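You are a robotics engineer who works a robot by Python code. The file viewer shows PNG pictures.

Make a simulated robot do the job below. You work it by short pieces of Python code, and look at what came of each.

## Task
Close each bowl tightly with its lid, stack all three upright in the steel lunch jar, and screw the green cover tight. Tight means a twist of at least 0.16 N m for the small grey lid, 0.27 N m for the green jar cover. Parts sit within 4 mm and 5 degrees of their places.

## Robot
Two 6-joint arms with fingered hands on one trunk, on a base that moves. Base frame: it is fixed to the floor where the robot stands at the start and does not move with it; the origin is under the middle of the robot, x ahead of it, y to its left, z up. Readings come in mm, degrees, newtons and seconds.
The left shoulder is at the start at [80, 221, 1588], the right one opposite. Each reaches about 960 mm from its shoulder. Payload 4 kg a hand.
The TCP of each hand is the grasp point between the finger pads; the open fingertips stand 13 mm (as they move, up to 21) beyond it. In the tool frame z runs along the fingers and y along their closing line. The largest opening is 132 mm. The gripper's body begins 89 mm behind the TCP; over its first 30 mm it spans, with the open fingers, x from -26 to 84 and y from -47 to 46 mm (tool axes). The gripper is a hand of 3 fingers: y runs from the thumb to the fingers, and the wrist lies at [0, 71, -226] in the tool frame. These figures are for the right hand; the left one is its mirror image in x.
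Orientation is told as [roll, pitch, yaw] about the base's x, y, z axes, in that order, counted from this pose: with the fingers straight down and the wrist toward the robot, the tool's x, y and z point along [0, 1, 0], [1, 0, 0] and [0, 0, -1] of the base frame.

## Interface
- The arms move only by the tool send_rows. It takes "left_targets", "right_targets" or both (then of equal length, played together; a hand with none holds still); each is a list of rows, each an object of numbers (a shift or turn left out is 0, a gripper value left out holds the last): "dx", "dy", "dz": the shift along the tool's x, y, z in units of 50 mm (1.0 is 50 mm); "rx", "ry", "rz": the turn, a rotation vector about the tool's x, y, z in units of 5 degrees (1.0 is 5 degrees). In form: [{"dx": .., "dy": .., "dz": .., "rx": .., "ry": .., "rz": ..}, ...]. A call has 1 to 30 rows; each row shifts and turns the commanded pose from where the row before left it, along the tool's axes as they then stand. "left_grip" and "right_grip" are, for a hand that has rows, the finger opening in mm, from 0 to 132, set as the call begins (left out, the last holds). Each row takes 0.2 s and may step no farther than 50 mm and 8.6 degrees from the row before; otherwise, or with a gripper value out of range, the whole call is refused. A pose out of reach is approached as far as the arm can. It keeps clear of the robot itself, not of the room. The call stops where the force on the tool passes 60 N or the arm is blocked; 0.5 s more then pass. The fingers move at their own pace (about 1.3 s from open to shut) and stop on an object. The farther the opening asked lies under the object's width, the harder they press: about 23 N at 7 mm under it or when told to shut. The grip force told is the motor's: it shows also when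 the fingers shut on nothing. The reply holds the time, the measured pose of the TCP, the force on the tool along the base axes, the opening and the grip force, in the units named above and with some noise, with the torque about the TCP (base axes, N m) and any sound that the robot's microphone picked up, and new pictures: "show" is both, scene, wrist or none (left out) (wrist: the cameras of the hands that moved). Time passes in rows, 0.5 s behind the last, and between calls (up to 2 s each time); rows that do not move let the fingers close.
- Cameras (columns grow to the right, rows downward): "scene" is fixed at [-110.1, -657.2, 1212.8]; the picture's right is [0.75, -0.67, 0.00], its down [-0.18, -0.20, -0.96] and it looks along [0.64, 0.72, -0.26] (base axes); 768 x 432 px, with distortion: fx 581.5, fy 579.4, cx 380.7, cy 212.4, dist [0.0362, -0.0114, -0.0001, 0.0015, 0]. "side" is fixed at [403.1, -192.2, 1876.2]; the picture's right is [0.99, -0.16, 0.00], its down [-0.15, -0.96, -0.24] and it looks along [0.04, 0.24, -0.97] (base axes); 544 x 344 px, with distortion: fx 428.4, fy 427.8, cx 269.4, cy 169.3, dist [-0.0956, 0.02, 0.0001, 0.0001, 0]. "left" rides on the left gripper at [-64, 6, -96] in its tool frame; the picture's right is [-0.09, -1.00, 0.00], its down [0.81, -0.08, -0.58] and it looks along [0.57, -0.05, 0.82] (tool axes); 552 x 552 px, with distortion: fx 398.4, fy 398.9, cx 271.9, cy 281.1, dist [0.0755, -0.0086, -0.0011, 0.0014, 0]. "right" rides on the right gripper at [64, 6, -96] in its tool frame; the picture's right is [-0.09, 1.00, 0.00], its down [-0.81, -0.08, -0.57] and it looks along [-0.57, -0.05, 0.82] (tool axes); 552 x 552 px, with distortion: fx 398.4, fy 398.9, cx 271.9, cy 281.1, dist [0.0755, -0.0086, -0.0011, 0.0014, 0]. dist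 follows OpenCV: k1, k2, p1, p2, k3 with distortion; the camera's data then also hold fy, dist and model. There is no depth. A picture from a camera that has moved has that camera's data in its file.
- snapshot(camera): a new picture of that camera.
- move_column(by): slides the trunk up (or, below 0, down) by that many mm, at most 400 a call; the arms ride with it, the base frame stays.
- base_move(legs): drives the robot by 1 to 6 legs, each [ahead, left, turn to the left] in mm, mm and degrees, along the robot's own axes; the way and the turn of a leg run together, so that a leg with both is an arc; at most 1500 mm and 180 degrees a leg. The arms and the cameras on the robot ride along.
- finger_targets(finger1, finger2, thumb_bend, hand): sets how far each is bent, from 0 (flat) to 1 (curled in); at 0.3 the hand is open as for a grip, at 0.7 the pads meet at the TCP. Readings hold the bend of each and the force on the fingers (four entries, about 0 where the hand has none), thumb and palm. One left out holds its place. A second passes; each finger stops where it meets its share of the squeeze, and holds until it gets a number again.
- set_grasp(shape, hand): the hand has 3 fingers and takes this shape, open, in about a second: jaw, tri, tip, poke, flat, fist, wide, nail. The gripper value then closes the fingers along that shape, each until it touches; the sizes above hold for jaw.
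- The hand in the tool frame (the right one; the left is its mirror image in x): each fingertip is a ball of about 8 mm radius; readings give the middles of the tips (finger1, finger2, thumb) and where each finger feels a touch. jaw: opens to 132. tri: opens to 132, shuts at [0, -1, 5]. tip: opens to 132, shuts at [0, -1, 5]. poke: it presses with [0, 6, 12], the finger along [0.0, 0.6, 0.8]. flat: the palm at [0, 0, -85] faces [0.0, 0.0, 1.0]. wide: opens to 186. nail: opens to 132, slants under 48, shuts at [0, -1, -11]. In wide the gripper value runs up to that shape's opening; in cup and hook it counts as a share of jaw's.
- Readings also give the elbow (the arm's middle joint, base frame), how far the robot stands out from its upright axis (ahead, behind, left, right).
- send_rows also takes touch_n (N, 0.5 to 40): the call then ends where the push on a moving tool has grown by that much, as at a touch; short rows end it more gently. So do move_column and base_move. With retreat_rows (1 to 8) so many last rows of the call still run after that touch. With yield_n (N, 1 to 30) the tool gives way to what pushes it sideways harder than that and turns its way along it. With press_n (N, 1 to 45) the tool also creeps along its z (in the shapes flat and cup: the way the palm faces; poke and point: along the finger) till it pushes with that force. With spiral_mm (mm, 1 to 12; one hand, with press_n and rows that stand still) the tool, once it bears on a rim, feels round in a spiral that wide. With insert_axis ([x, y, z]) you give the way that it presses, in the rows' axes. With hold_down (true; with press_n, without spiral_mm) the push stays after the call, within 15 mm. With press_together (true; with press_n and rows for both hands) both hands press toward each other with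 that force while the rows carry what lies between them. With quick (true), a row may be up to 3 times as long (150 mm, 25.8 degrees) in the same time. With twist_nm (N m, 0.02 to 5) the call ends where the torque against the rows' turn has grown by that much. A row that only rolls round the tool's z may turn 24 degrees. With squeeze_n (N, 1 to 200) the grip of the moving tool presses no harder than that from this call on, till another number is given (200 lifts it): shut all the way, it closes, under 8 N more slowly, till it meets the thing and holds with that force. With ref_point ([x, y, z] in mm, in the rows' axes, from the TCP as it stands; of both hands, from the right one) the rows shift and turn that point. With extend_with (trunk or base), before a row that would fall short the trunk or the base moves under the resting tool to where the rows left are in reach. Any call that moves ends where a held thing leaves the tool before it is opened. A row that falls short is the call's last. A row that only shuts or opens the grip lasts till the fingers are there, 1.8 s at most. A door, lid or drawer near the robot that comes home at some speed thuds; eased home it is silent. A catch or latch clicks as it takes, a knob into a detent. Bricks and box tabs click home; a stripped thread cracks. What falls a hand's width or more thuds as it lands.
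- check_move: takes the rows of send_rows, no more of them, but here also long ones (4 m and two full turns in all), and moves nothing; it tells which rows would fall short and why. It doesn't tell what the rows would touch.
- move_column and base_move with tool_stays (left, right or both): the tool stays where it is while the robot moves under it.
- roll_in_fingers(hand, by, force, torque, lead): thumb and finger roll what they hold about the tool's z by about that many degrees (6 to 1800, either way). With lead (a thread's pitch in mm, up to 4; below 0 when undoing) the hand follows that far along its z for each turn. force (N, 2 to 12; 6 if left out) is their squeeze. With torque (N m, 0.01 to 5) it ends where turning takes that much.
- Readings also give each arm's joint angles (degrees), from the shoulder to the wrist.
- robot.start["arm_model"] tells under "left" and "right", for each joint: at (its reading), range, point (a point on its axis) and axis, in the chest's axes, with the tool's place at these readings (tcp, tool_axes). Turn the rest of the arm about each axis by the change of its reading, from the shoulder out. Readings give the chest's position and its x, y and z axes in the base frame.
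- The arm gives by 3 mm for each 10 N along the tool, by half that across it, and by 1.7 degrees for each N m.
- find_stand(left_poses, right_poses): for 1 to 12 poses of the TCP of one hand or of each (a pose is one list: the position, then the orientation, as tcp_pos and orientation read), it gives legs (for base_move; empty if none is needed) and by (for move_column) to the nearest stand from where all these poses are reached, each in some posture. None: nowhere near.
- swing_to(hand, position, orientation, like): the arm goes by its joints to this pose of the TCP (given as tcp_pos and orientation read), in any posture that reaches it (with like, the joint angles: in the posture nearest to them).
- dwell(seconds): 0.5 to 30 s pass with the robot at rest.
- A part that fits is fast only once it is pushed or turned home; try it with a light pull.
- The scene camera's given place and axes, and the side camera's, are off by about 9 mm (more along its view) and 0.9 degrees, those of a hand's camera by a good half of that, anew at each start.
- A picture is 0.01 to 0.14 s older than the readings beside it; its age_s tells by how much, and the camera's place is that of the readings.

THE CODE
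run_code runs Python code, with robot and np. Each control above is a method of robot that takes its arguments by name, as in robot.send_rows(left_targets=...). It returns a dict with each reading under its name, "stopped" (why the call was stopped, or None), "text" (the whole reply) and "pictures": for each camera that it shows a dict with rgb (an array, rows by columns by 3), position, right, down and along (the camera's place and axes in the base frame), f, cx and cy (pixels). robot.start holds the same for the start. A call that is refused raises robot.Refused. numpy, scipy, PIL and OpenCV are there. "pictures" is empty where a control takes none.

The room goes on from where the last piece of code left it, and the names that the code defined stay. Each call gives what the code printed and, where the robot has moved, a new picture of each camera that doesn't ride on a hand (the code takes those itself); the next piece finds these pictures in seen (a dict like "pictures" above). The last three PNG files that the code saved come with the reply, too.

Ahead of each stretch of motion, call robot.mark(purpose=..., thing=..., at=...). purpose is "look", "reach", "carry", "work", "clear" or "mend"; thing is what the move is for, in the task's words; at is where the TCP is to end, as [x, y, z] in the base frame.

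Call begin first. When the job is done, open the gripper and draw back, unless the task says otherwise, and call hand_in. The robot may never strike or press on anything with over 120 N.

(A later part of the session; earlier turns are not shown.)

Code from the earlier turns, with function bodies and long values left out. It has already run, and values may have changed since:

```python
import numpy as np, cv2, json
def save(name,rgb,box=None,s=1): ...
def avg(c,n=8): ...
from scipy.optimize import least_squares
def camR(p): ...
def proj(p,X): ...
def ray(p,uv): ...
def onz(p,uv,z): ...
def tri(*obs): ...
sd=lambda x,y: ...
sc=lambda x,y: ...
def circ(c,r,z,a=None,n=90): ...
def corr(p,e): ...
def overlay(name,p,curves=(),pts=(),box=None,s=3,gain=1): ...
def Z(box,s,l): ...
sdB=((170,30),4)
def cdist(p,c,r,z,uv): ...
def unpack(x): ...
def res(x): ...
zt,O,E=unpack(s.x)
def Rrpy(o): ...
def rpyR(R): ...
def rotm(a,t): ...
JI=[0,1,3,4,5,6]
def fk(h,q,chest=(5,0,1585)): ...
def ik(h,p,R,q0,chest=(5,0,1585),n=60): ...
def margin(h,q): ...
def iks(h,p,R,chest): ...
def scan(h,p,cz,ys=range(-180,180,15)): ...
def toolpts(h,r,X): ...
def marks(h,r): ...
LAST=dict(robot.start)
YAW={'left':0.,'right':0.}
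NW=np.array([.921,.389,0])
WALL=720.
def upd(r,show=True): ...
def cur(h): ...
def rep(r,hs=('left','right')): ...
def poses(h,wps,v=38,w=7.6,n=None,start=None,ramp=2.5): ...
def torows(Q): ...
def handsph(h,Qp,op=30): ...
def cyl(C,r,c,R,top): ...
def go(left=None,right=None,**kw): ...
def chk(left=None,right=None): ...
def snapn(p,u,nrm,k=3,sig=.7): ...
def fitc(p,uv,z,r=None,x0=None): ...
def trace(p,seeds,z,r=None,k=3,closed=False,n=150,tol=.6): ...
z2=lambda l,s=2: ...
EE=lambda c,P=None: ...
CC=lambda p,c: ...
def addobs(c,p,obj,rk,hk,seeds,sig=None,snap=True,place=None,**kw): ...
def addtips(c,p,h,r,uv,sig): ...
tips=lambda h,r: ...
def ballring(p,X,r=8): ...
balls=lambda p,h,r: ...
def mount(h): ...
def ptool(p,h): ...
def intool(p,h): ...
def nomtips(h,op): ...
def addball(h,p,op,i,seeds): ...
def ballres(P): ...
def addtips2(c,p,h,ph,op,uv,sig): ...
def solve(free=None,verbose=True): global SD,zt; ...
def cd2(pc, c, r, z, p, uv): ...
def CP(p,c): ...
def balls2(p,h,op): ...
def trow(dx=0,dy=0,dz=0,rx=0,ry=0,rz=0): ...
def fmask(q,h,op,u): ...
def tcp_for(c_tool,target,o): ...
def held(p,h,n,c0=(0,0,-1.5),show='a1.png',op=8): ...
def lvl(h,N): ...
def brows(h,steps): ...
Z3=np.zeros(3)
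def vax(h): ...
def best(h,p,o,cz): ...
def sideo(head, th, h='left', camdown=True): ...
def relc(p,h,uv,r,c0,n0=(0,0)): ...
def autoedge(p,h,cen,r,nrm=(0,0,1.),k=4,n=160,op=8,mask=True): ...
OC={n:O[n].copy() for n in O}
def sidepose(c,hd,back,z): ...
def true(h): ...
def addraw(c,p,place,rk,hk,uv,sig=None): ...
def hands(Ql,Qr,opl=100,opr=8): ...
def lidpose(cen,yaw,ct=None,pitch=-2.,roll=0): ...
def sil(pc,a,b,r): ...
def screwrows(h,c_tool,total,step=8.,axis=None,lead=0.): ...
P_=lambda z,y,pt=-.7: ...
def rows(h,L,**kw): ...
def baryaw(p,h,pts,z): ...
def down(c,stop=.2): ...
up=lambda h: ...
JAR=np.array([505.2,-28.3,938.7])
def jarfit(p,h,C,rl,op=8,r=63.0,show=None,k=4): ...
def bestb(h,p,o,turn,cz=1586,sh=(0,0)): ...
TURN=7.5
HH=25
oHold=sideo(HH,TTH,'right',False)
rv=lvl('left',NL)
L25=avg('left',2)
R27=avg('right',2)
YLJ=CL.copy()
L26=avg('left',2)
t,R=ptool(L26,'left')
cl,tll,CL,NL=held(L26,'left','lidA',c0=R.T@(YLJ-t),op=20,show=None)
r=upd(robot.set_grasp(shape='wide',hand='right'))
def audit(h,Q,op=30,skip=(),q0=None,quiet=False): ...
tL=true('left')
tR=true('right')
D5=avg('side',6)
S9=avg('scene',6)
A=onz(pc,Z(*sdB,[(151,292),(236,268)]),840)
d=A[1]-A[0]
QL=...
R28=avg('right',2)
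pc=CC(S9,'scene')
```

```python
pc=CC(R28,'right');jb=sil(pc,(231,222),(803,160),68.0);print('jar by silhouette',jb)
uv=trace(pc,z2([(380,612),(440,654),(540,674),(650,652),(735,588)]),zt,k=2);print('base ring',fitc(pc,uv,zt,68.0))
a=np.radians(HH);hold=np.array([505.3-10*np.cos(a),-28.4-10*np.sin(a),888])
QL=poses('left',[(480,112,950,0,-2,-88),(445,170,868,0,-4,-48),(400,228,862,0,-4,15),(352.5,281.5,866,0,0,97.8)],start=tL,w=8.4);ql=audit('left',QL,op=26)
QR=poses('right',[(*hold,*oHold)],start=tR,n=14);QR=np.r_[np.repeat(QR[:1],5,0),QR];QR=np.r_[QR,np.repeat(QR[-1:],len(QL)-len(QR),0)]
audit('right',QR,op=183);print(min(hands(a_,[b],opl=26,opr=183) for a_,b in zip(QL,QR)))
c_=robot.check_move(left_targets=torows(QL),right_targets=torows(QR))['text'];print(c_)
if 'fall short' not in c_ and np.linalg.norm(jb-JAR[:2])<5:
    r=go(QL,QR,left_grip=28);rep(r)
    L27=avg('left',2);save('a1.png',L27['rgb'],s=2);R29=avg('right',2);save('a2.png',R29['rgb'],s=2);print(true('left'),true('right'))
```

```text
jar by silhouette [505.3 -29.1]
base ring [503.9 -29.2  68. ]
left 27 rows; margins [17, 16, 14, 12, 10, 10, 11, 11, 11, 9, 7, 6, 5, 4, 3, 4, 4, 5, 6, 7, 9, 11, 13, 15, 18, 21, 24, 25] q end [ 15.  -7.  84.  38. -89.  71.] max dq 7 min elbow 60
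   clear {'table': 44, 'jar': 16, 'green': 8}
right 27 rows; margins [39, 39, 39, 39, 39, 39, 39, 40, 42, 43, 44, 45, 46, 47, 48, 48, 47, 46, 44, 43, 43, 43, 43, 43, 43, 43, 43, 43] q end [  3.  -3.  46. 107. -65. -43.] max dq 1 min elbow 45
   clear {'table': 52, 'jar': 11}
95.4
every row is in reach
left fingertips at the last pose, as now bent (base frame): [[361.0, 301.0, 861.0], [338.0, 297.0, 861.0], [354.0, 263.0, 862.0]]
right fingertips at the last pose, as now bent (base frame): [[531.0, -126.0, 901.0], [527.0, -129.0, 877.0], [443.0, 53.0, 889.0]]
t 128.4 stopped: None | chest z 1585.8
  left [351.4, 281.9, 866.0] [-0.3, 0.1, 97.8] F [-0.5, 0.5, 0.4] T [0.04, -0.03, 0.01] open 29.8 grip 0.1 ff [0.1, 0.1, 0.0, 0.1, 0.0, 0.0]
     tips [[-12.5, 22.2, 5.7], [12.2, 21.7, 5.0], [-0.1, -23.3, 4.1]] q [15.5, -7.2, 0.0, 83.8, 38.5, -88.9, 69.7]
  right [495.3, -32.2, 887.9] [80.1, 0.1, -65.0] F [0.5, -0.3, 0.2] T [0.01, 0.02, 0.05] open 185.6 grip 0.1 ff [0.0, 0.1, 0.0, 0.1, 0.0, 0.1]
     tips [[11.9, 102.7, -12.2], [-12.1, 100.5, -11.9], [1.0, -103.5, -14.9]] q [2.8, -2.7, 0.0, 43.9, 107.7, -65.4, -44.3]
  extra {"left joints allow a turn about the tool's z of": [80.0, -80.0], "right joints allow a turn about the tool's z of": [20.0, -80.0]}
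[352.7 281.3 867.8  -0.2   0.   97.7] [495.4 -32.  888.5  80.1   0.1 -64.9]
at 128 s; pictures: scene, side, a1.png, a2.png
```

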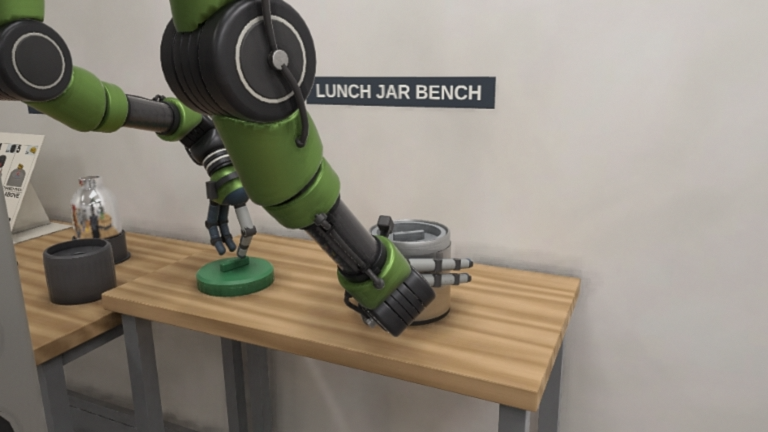

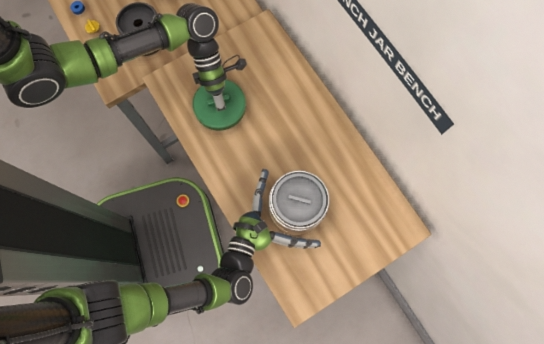

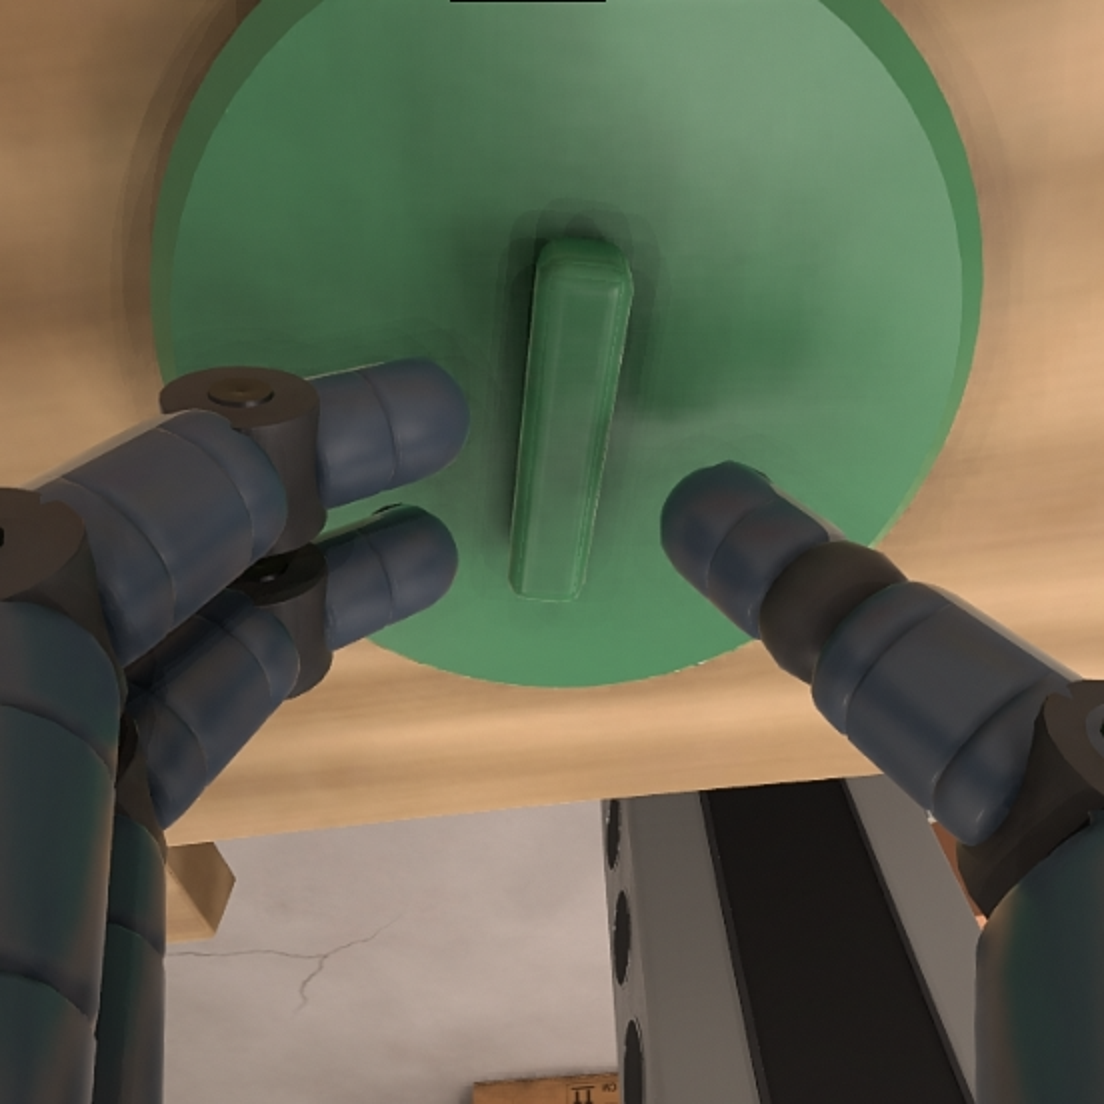

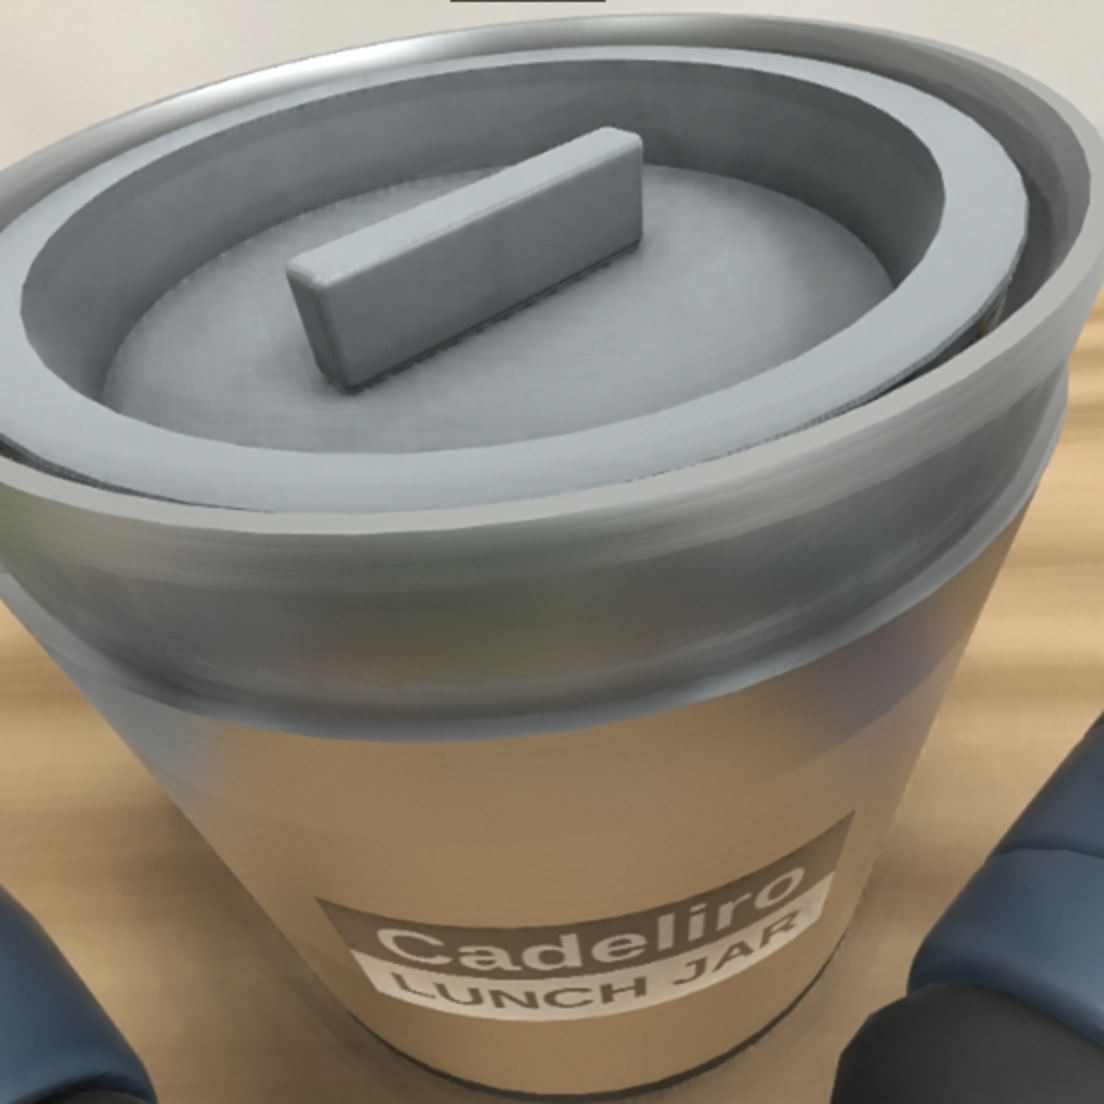

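```python
np.set_printoptions(precision=2)
pc=CC(L27,'left')
ut=trace(pc,[z2([(315,12),(230,105),(180,230),(171,310),(174,355)]),z2([(835,12),(910,110),(960,250),(950,400)]),z2([(390,652),(470,678),(570,687),(660,676),(745,645)])],827,k=2)
uo=trace(pc,[z2([(228,12),(180,130),(151,260),(156,360)]),z2([(890,12),(950,125),(983,270),(962,420)])],823,k=2)
for z in(825,827,829): print(z,fitc(pc,ut,z),fitc(pc,uo,z-4))
xg=fitc(pc,ut,827);RG=xg[2];t,R=ptool(L27,'left');cg,tlg,rms=relc(L27,'left',ut,RG,R.T@(np.r_[xg[:2],827]-t));print(cg,tlg,rms)
A=onz(pc,z2([(535,285),(632,290),(511,585),(585,590)]),839);d=A[2:].mean(0)-A[:2].mean(0);print(A.mean(0),np.degrees(np.arctan2(d[1],d[0]))-90,np.linalg.norm(A[0]-A[1]),np.linalg.norm(A[2]-A[3]))
overlay('a1.png',pc,[],[ut,uo],s=1.5)
if np.linalg.norm(cg[:2])<5:
    r=rows('left',[trow(float(cg[0]/2),float((cg[1]+.5)/2),5)]*2+[trow(0,0,5)]*2+[trow(0,0,2)]*7,touch_n=2.5);print(true('left'))
    L28=avg('left',2);save('a2.png',L28['rgb'],s=2)
```

```text
825 [349.96 279.61  68.21] [350.53 279.78  72.69]
827 [350.84 279.85  67.2 ] [351.38 280.01  71.64]
829 [351.73 280.1   66.19] [352.23 280.25  70.6 ]
[ 2.07 -1.21 40.88] [0.37 0.13] 0.022614569747660705
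[348.83 279.09 839.  ] -261.63949888919893 14.417134805178765 14.094751627075903
t 130.6 stopped: stopped in row 8 (left hand): the force on the tool changed by as much as was asked; the commanded pose now lies on the row's line, as far along as the tool got | chest z 1585.8
  left [350.2, 279.9, 842.0] [-0.3, 0.1, 97.7] F [-0.8, -0.4, 0.2] T [0.01, -0.02, 0.02] open 25.3 grip 6.7 ff [0.0, 0.0, 0.0, 0.0, 0.0, 0.0]
     tips [[-12.1, 18.4, 4.3], [11.8, 19.3, 4.0], [0.5, -17.3, 2.1]] q [15.3, -6.2, 0.0, 78.4, 38.6, -85.5, 67.1]
  extra {"left joints allow a turn about the tool's z of": [260.0, -80.0], 'stopped in row 8 (left hand)': "the force on the tool changed by as much as was asked; the commanded pose now lies on the row's line, as far along as the tool got"}
[348.5  280.36 842.97  -0.3   -0.02  97.81]
at 131 s; pictures: scene, side, a1.png, a2.png
```

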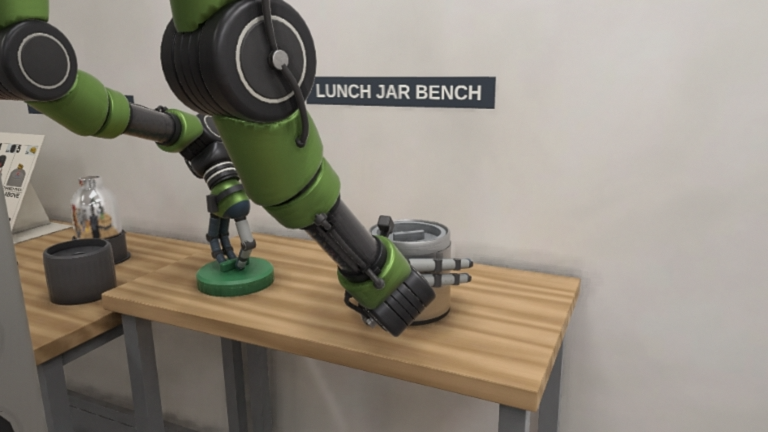

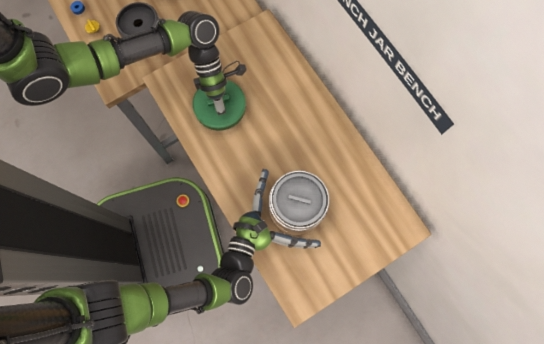

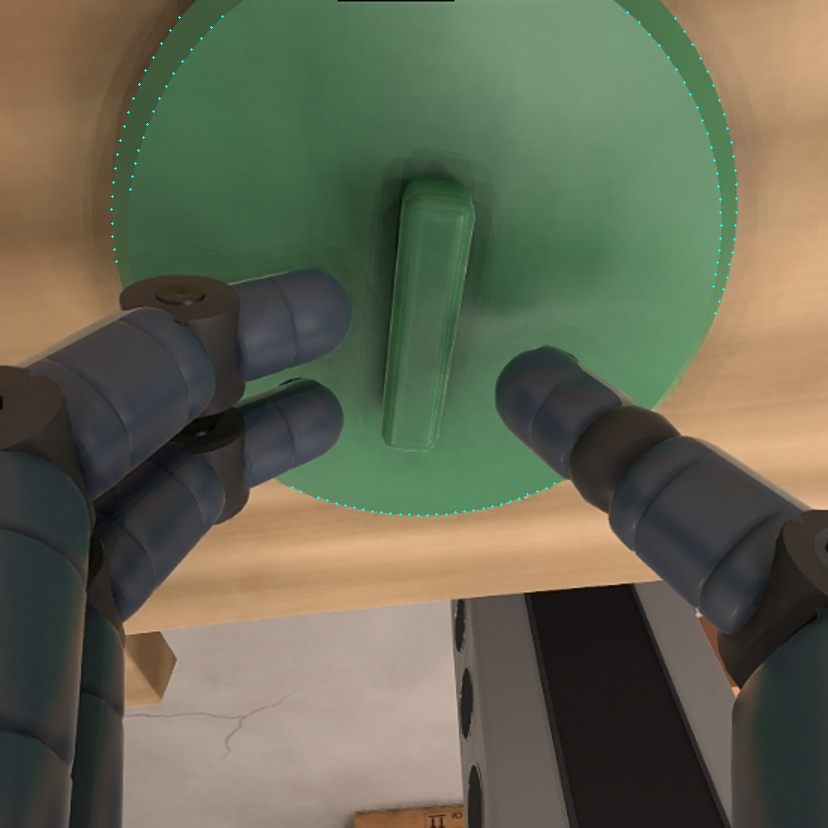

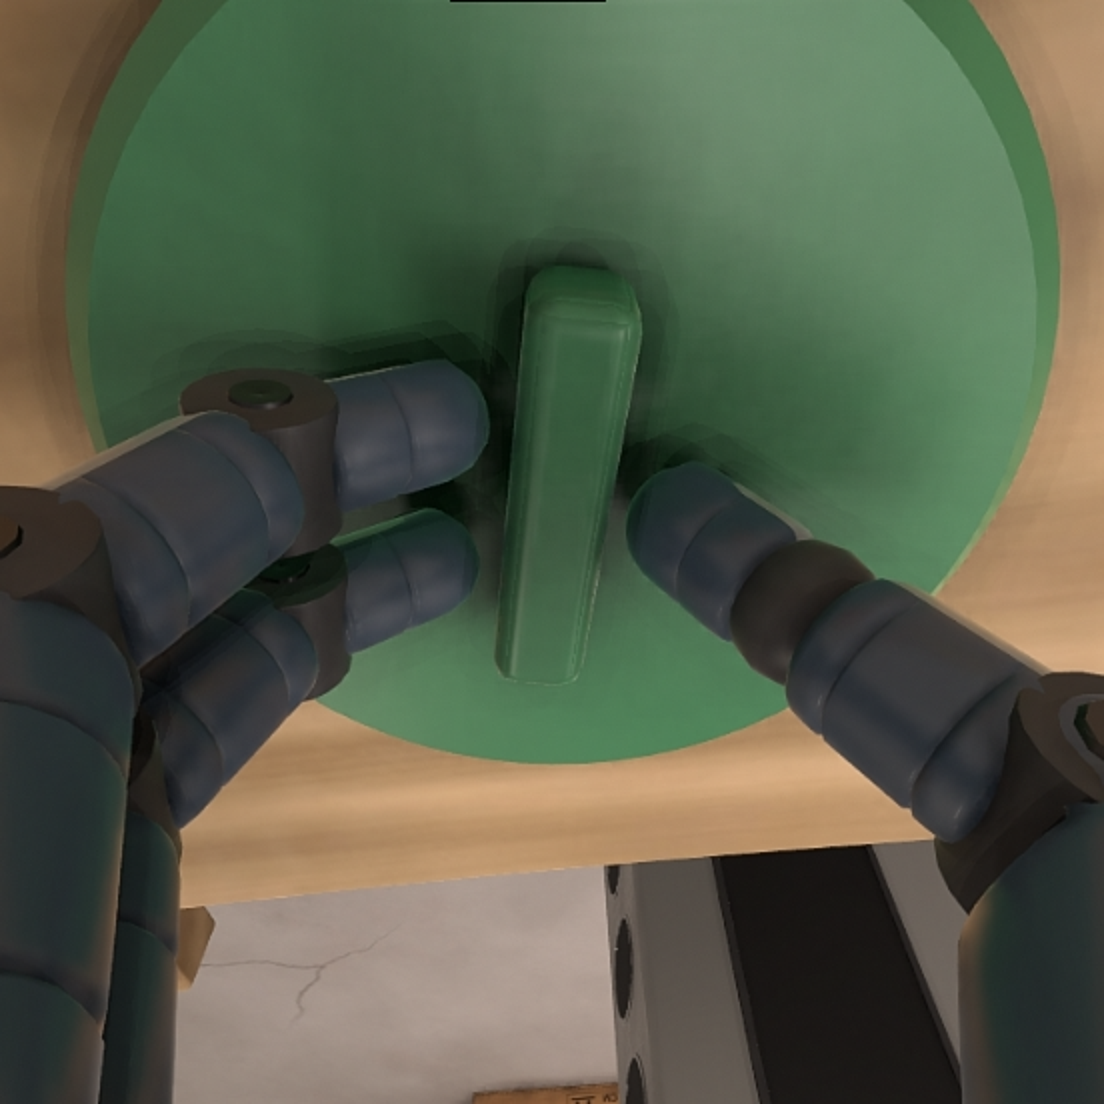

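```python
pc2=CC(L28,'left')
ut2=trace(pc2,[z2([(212,12),(140,120),(98,250),(88,340),(100,430)]),z2([(920,12),(995,130),(1035,290),(1015,450)]),z2([(335,708),(440,748),(560,764),(680,752),(770,722)])],829,k=2)
s=least_squares(lambda x:np.r_[cdist(pc,x[:2],x[2],x[3],ut),cdist(pc2,x[4:6],x[2],x[3],ut2)],[351,280,66,829,351,280],loss='soft_l1');print('two views',s.x,np.abs(s.fun).mean())
RG=float(fitc(pc2,ut2,829.3)[2]);print(RG,relc(L28,'left',ut2,RG,13))
r=upd(robot.send_rows(left_targets=[trow()]*3,right_targets=[trow()]*3,left_grip=0,right_grip=120));rep(r)
def heldg(p,c0,show='a1.png',op=14):
    c,tl,rms,e=autoedge(p,'left',c0,RG,k=5,op=op);t,R=ptool(p,'left');C=t+R@c;N=-R@np.r_[np.radians(tl),1]
    print('cover in hand',c,tl,round(rms,2),'top centre',C,'tilt',np.degrees(N[:2]),'cam TCP',t)
    if show: overlay(show,p,[],[e],s=2)
    return c,tl,C,N
L29=avg('left',2);cg,tlg,CG,NG=heldg(L29,(-2,-.5,13));R30=avg('right',2);save('a2.png',R30['rgb'],s=2)
```

```text
two views [349.69 279.53  68.53 824.37 347.68 280.21] 0.12525067088095848
65.49031903898785 (array([-1.72,  0.24, 13.68]), array([0.3 , 0.06]), np.float64(0.02081976801521771))
t 132.4 stopped: None | chest z 1585.8
  left [350.2, 280.3, 841.8] [-0.1, -0.1, 97.7] F [-0.2, 1.1, 0.6] T [0.09, 0.03, -0.03] open 12.1 grip 22.7 ff [10.1, 12.1, 0.0, 0.0, 20.9, 0.0]
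     tips [[-11.5, 12.6, 4.2], [11.9, 13.2, 5.3], [-0.4, -13.0, 3.0]] q [15.3, -6.1, 0.0, 78.3, 38.5, -85.5, 67.1]
  right [494.9, -32.1, 887.8] [80.1, 0.0, -65.0] F [-0.3, 0.0, -0.1] T [0.02, -0.03, 0.0] open 127.5 grip 23.2 ff [13.5, 13.6, 0.0, 0.0, 28.7, 0.0]
     tips [[11.5, 75.0, 3.9], [-11.8, 73.5, 5.7], [-0.1, -71.5, 4.7]] q [2.8, -2.7, 0.0, 43.9, 107.7, -65.4, -44.3]
  extra {'left_mean force': [-0.15, -0.03, 0.62], 'left_touch': [[-10.9, 8.3, 3.4], [11.7, 8.1, 5.5], [0.1, -6.4, 2.8]], 'right_mean force': [-0.72, 0.42, -0.03], 'right_touch': [[12.4, 69.8, 4.8], [-11.2, 70.0, 4.3], [0.1, -63.8, -8.1]], "left joints allow a turn about the tool's z of": [260.0, -80.0], "right joints allow a turn about the tool's z of": [20.0, -80.0]}
cover in hand [-1.6   0.02 13.04] [ 0.23 -0.46] 0.02 top centre [352.36 280.16 829.65] tilt [0.07 0.4 ] cam TCP [350.76 279.9  842.68]
at 132 s; pictures: scene, side, a1.png, a2.png
```

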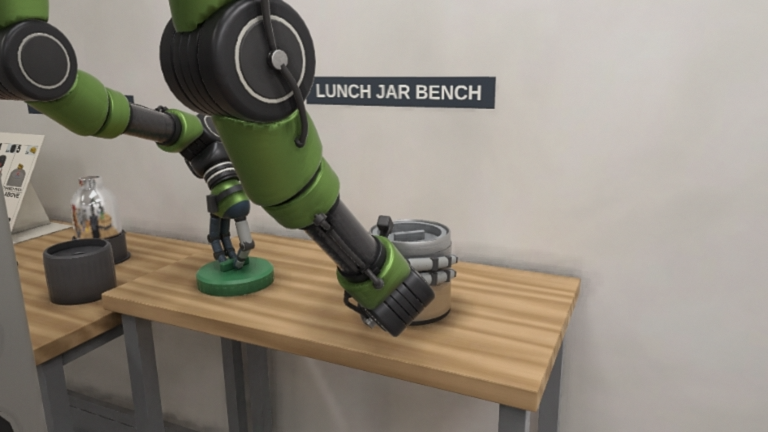

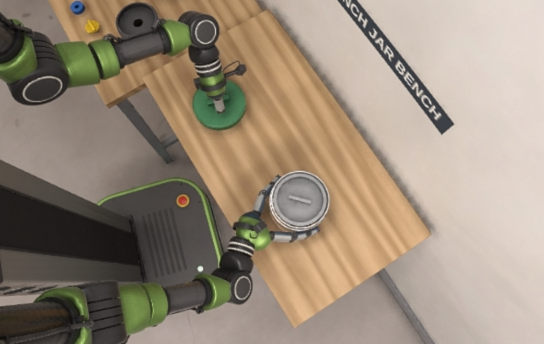

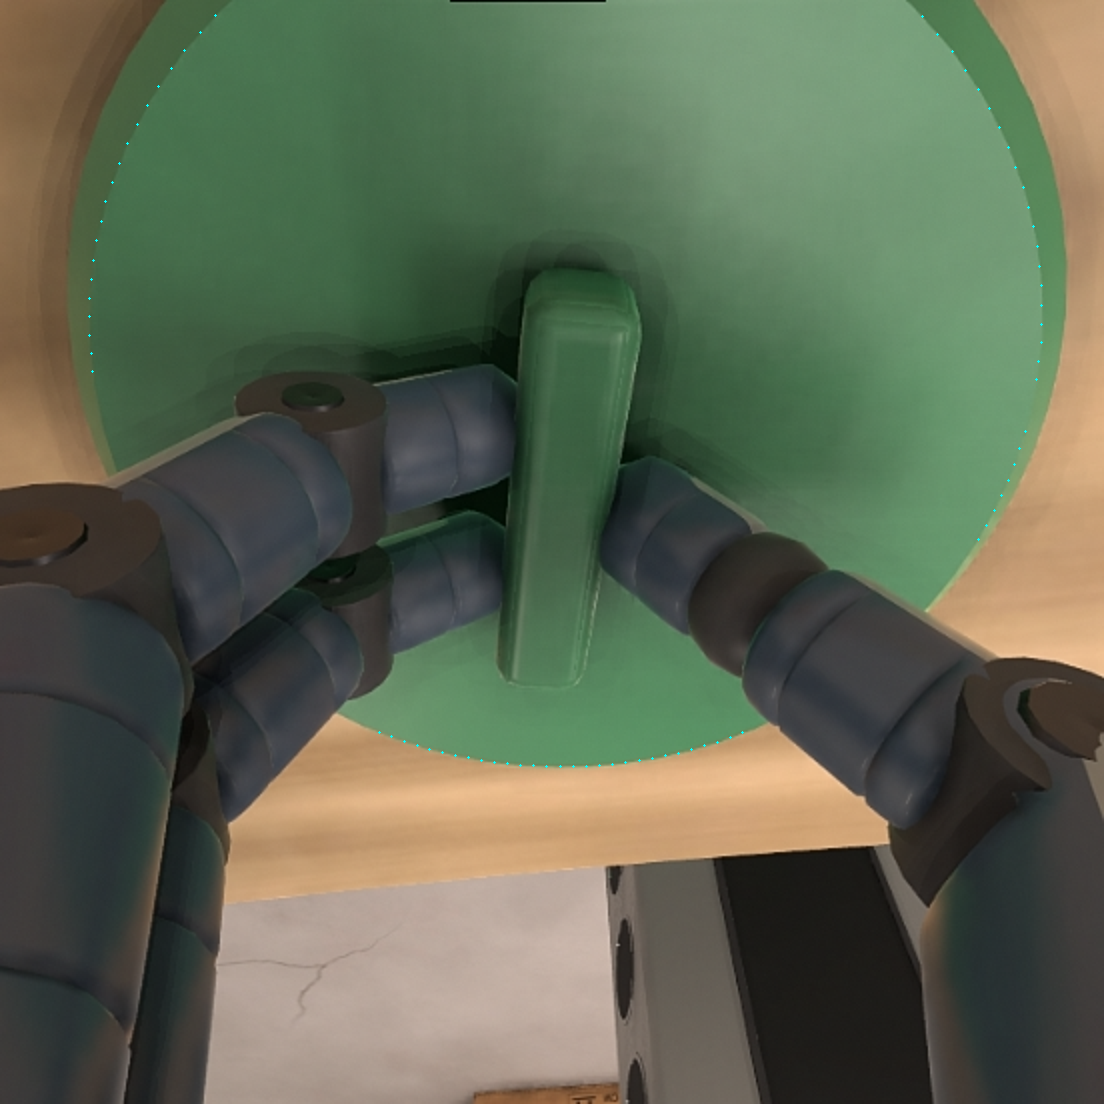

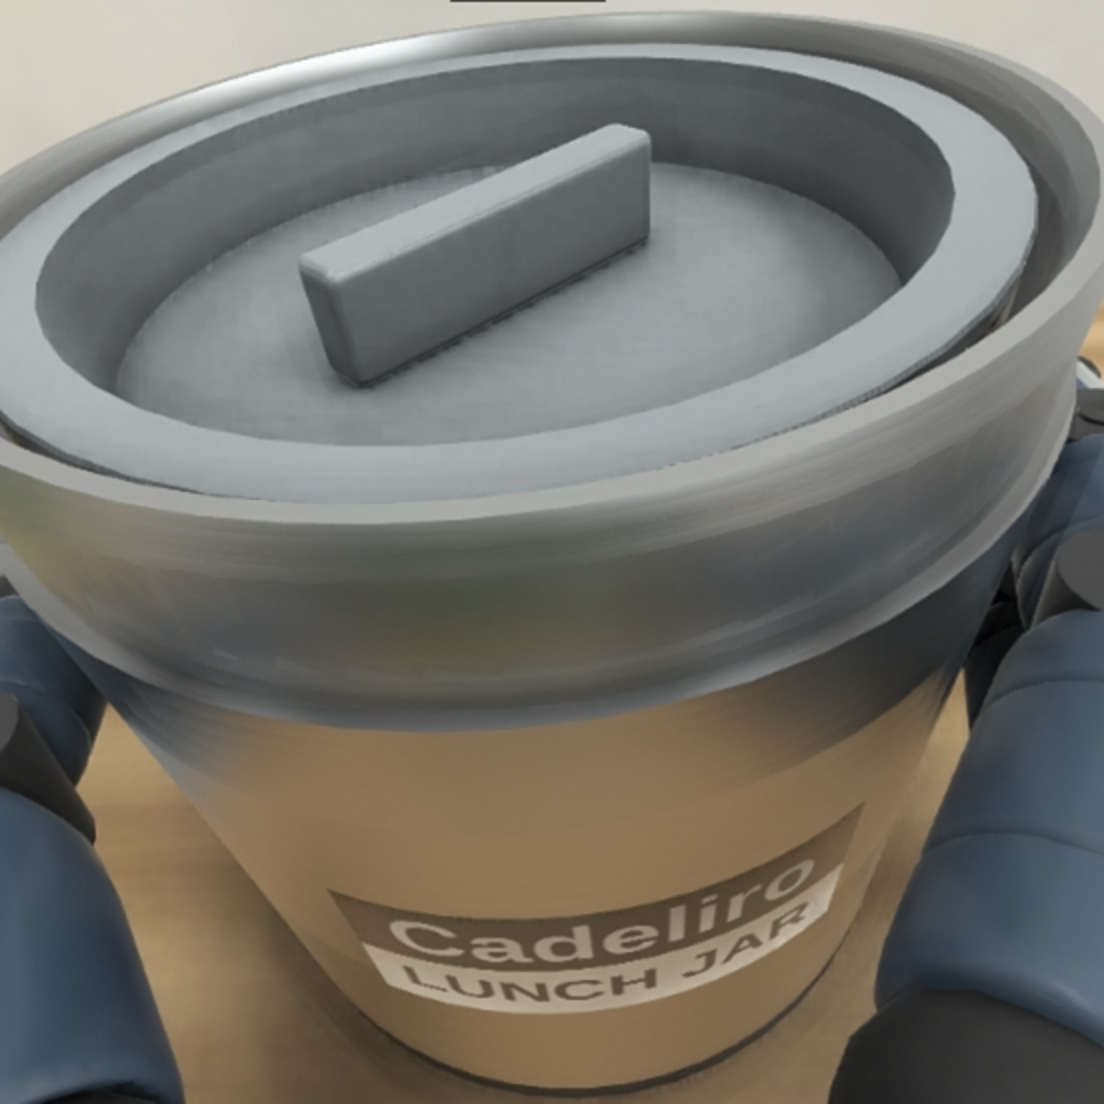

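```python
np.set_printoptions(precision=1)
RG=66.2;cg,tlg,CG,NG=heldg(L29,cg,show=None)
pc=CC(R30,'right');uv=trace(pc,z2([(20,452),(110,480),(230,498),(380,503),(600,485),(800,428),(940,365),(1040,285),(1095,200)]),939.5,k=3)
s=least_squares(lambda x:cdist(pc,x[:2],63,x[2],uv),JAR,loss='soft_l1',f_scale=.3);print('jar',s.x,np.median(np.abs(s.fun)));JAR2=s.x.copy()
D6=avg('side',6);pd_=CC(D6,'side');uv2=trace(pd_,proj(pd_,circ(JAR,52.4,936,n=8)),936,closed=True,k=1.5);print('side',fitc(pd_,uv2,936))
overlay('a1.png',pc,[],[uv],s=1.5)
tL=true('left');tR=true('right');OC.pop('green',None);JT=np.array([JAR2[0]+.6,JAR2[1],939.5])
TJ=lidpose(JT+[0,0,25+10],98,ct=cg,pitch=-1.5)
QL=poses('left',[(tL[0]+12,tL[1]-10,895,0,-.5,98),(430,205,970,0,-1,98),(488,90,997,0,-1.5,98),(TJ[0],TJ[1]+18,995,0,-1.5,98),TJ],start=tL,v=34)
ql=audit('left',QL,op=14);print('cover-jar',[round(max(np.linalg.norm(q[:2]-JAR[:2])-139,q[2]-39-JAR[2])) for q in QL])
Cr,rr=handsph('right',tR,136);print('cover-right hand',min(np.where((Cr[:,2]+rr>b[2]-39)&(Cr[:,2]-rr<b[2]-13),np.linalg.norm(Cr[:,:2]-b[:2],axis=1)-71-rr,99).min() for b in QL))
QS=np.array([lidpose(JT+[0,0,8],y,ct=cg,pitch=-1.5) for y in np.arange(98,-195,-10)]);audit('left',QS,op=14,q0=ql,skip=('jar',));print(min(hands(a_,[tR],opl=14,opr=136) for a_ in QS))
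print(robot.check_move(left_targets=torows(QL))['text'])
```

```text
cover in hand [-1.  -0.1 14.2] [ 0.2 -0.5] 0.02 top centre [351.8 280.  828.5] tilt [0.1 0.4] cam TCP [350.8 279.9 842.7]
jar [504.3 -29.1 939.3] 0.11524598463212561
side [506.1 -28.6  52.4]
left 15 rows; margins [29, 27, 25, 22, 21, 21, 22, 23, 24, 26, 28, 31, 34, 37, 39, 41] q end [-31.  17.  76.  34. -74. 118.] max dq 5 min elbow 76
   clear {'table': 26, 'jar': 36}
cover-jar [206, 204, 197, 184, 163, 140, 114, 85, 56, 25, 18, 19, 18, 17, 15, 10]
cover-right hand 12.308200797527675
left 29 rows; margins [45, 39, 34, 28, 23, 18, 14, 10, 8, 5, 4, 3, 3, 3, 3, 4, 5, 7, 9, 12, 16, 21, 26, 31, 36, 42, 47, 41, 29, 16] q end [ -39.   13.   77.  -15.  -54. -155.] max dq 12 min elbow 32
   clear {}
39.8
every row is in reach
left fingertips at the last pose, as now bent (base frame): [[513.0, -14.0, 985.0], [489.0, -18.0, 984.0], [504.0, -41.0, 985.0]]
at 132 s; pictures: scene, side, a1.png
```

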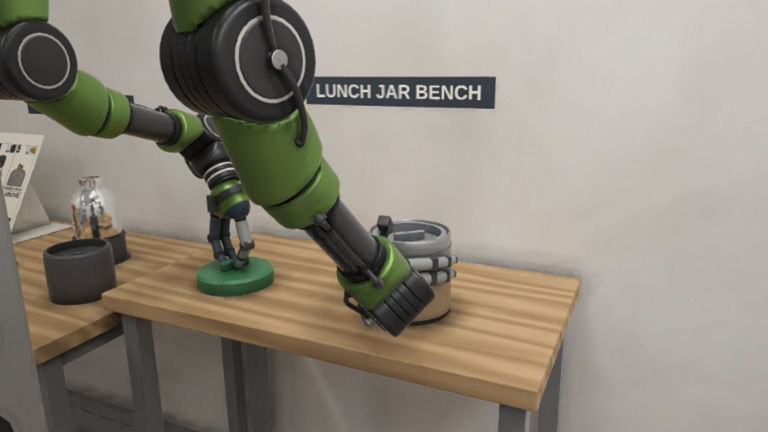

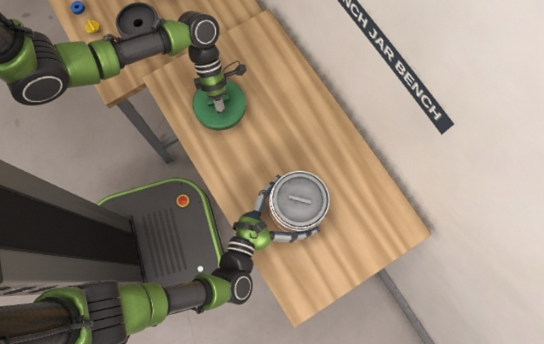

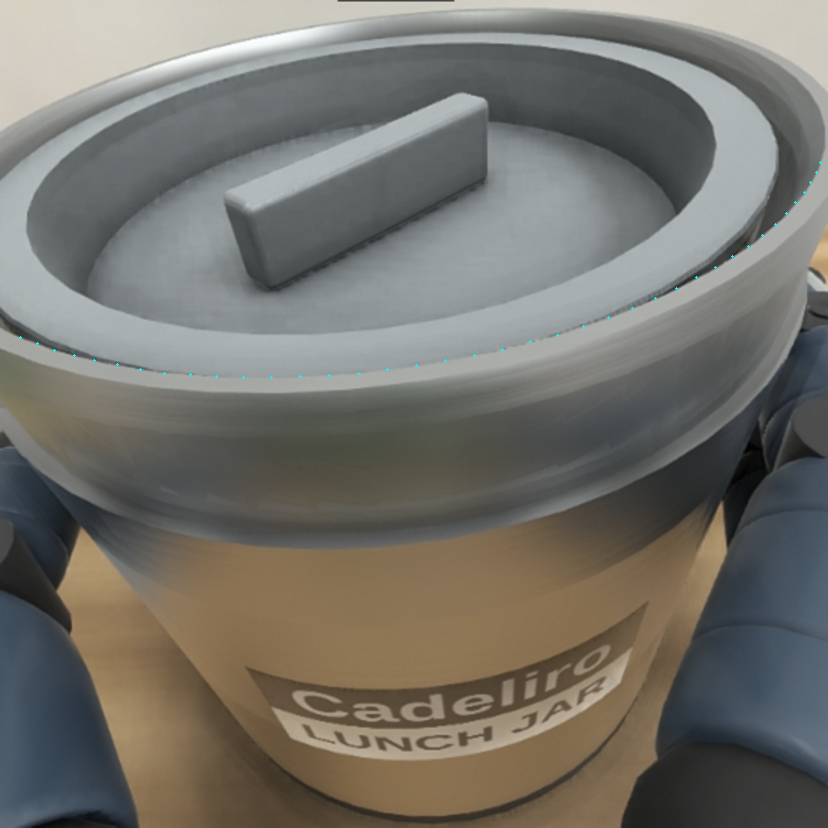

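```python
JT=np.array([506.0,-29.0,939.5]);TJ=lidpose(JT+[0,0,25+9],98,ct=cg,pitch=-1.2)
QL=poses('left',[(tL[0]+12,tL[1]-10,895,0,-.5,98),(430,205,972,0,-1,98),(488,90,999,0,-1.2,98),(TJ[0],TJ[1]+18,996,0,-1.2,98),TJ],start=tL,v=34)
robot.mark(purpose='carry',thing='green cover',at=[506,-29,961])
r=go(left=QL);rep(r)
L30=avg('left',2);cg,tlg,CG,NG=heldg(L30,cg);R31=avg('right',2);save('a2.png',R31['rgb'],s=2)
S10=avg('scene',6);save('a3.png',S10['rgb'],box=(350,170,470,290),s=8)
```

```text
t 135.9 stopped: None | chest z 1585.8
  left [504.7, -29.8, 988.3] [-0.1, -1.1, 97.8] F [-0.3, 0.2, -0.9] T [0.0, -0.01, -0.03] open 12.1 grip 23.4 ff [10.0, 10.8, 0.0, 0.1, 21.3, 0.0]
     tips [[-11.5, 12.6, 4.2], [11.9, 13.2, 5.3], [-0.4, -13.0, 3.0]] q [-31.1, 15.8, 0.0, 77.3, 33.9, -73.3, 117.1]
  right [495.2, -32.6, 887.8] [80.1, 0.0, -65.2] F [0.1, 0.7, 0.9] T [-0.04, -0.02, -0.19] open 127.9 grip 22.6 ff [13.4, 12.9, 0.0, 0.1, 27.6, 0.0]
     tips [[11.9, 75.0, 5.4], [-11.4, 72.9, 4.9], [0.8, -73.1, 3.6]] q [2.6, -2.9, 0.0, 44.1, 108.1, -65.1, -44.5]
  extra {'left_touch': [[-12.2, 8.7, 4.1], [10.9, 8.0, 4.8], [0.6, -6.6, 2.9]], 'right_touch': [[11.9, 69.4, 5.7], [-11.2, 67.3, 3.3], [-0.3, -64.4, -8.3]], "left joints allow a turn about the tool's z of": [90.0, -40.0]}
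cover in hand [-1.  -0.2 14.2] [ 0.6 -2.1] 0.03 top centre [506.4 -29.6 974.5] tilt [0.3 0.9] cam TCP [505.3 -29.8 988.6]
at 136 s; pictures: scene, side, a1.png, a2.png, a3.png
```

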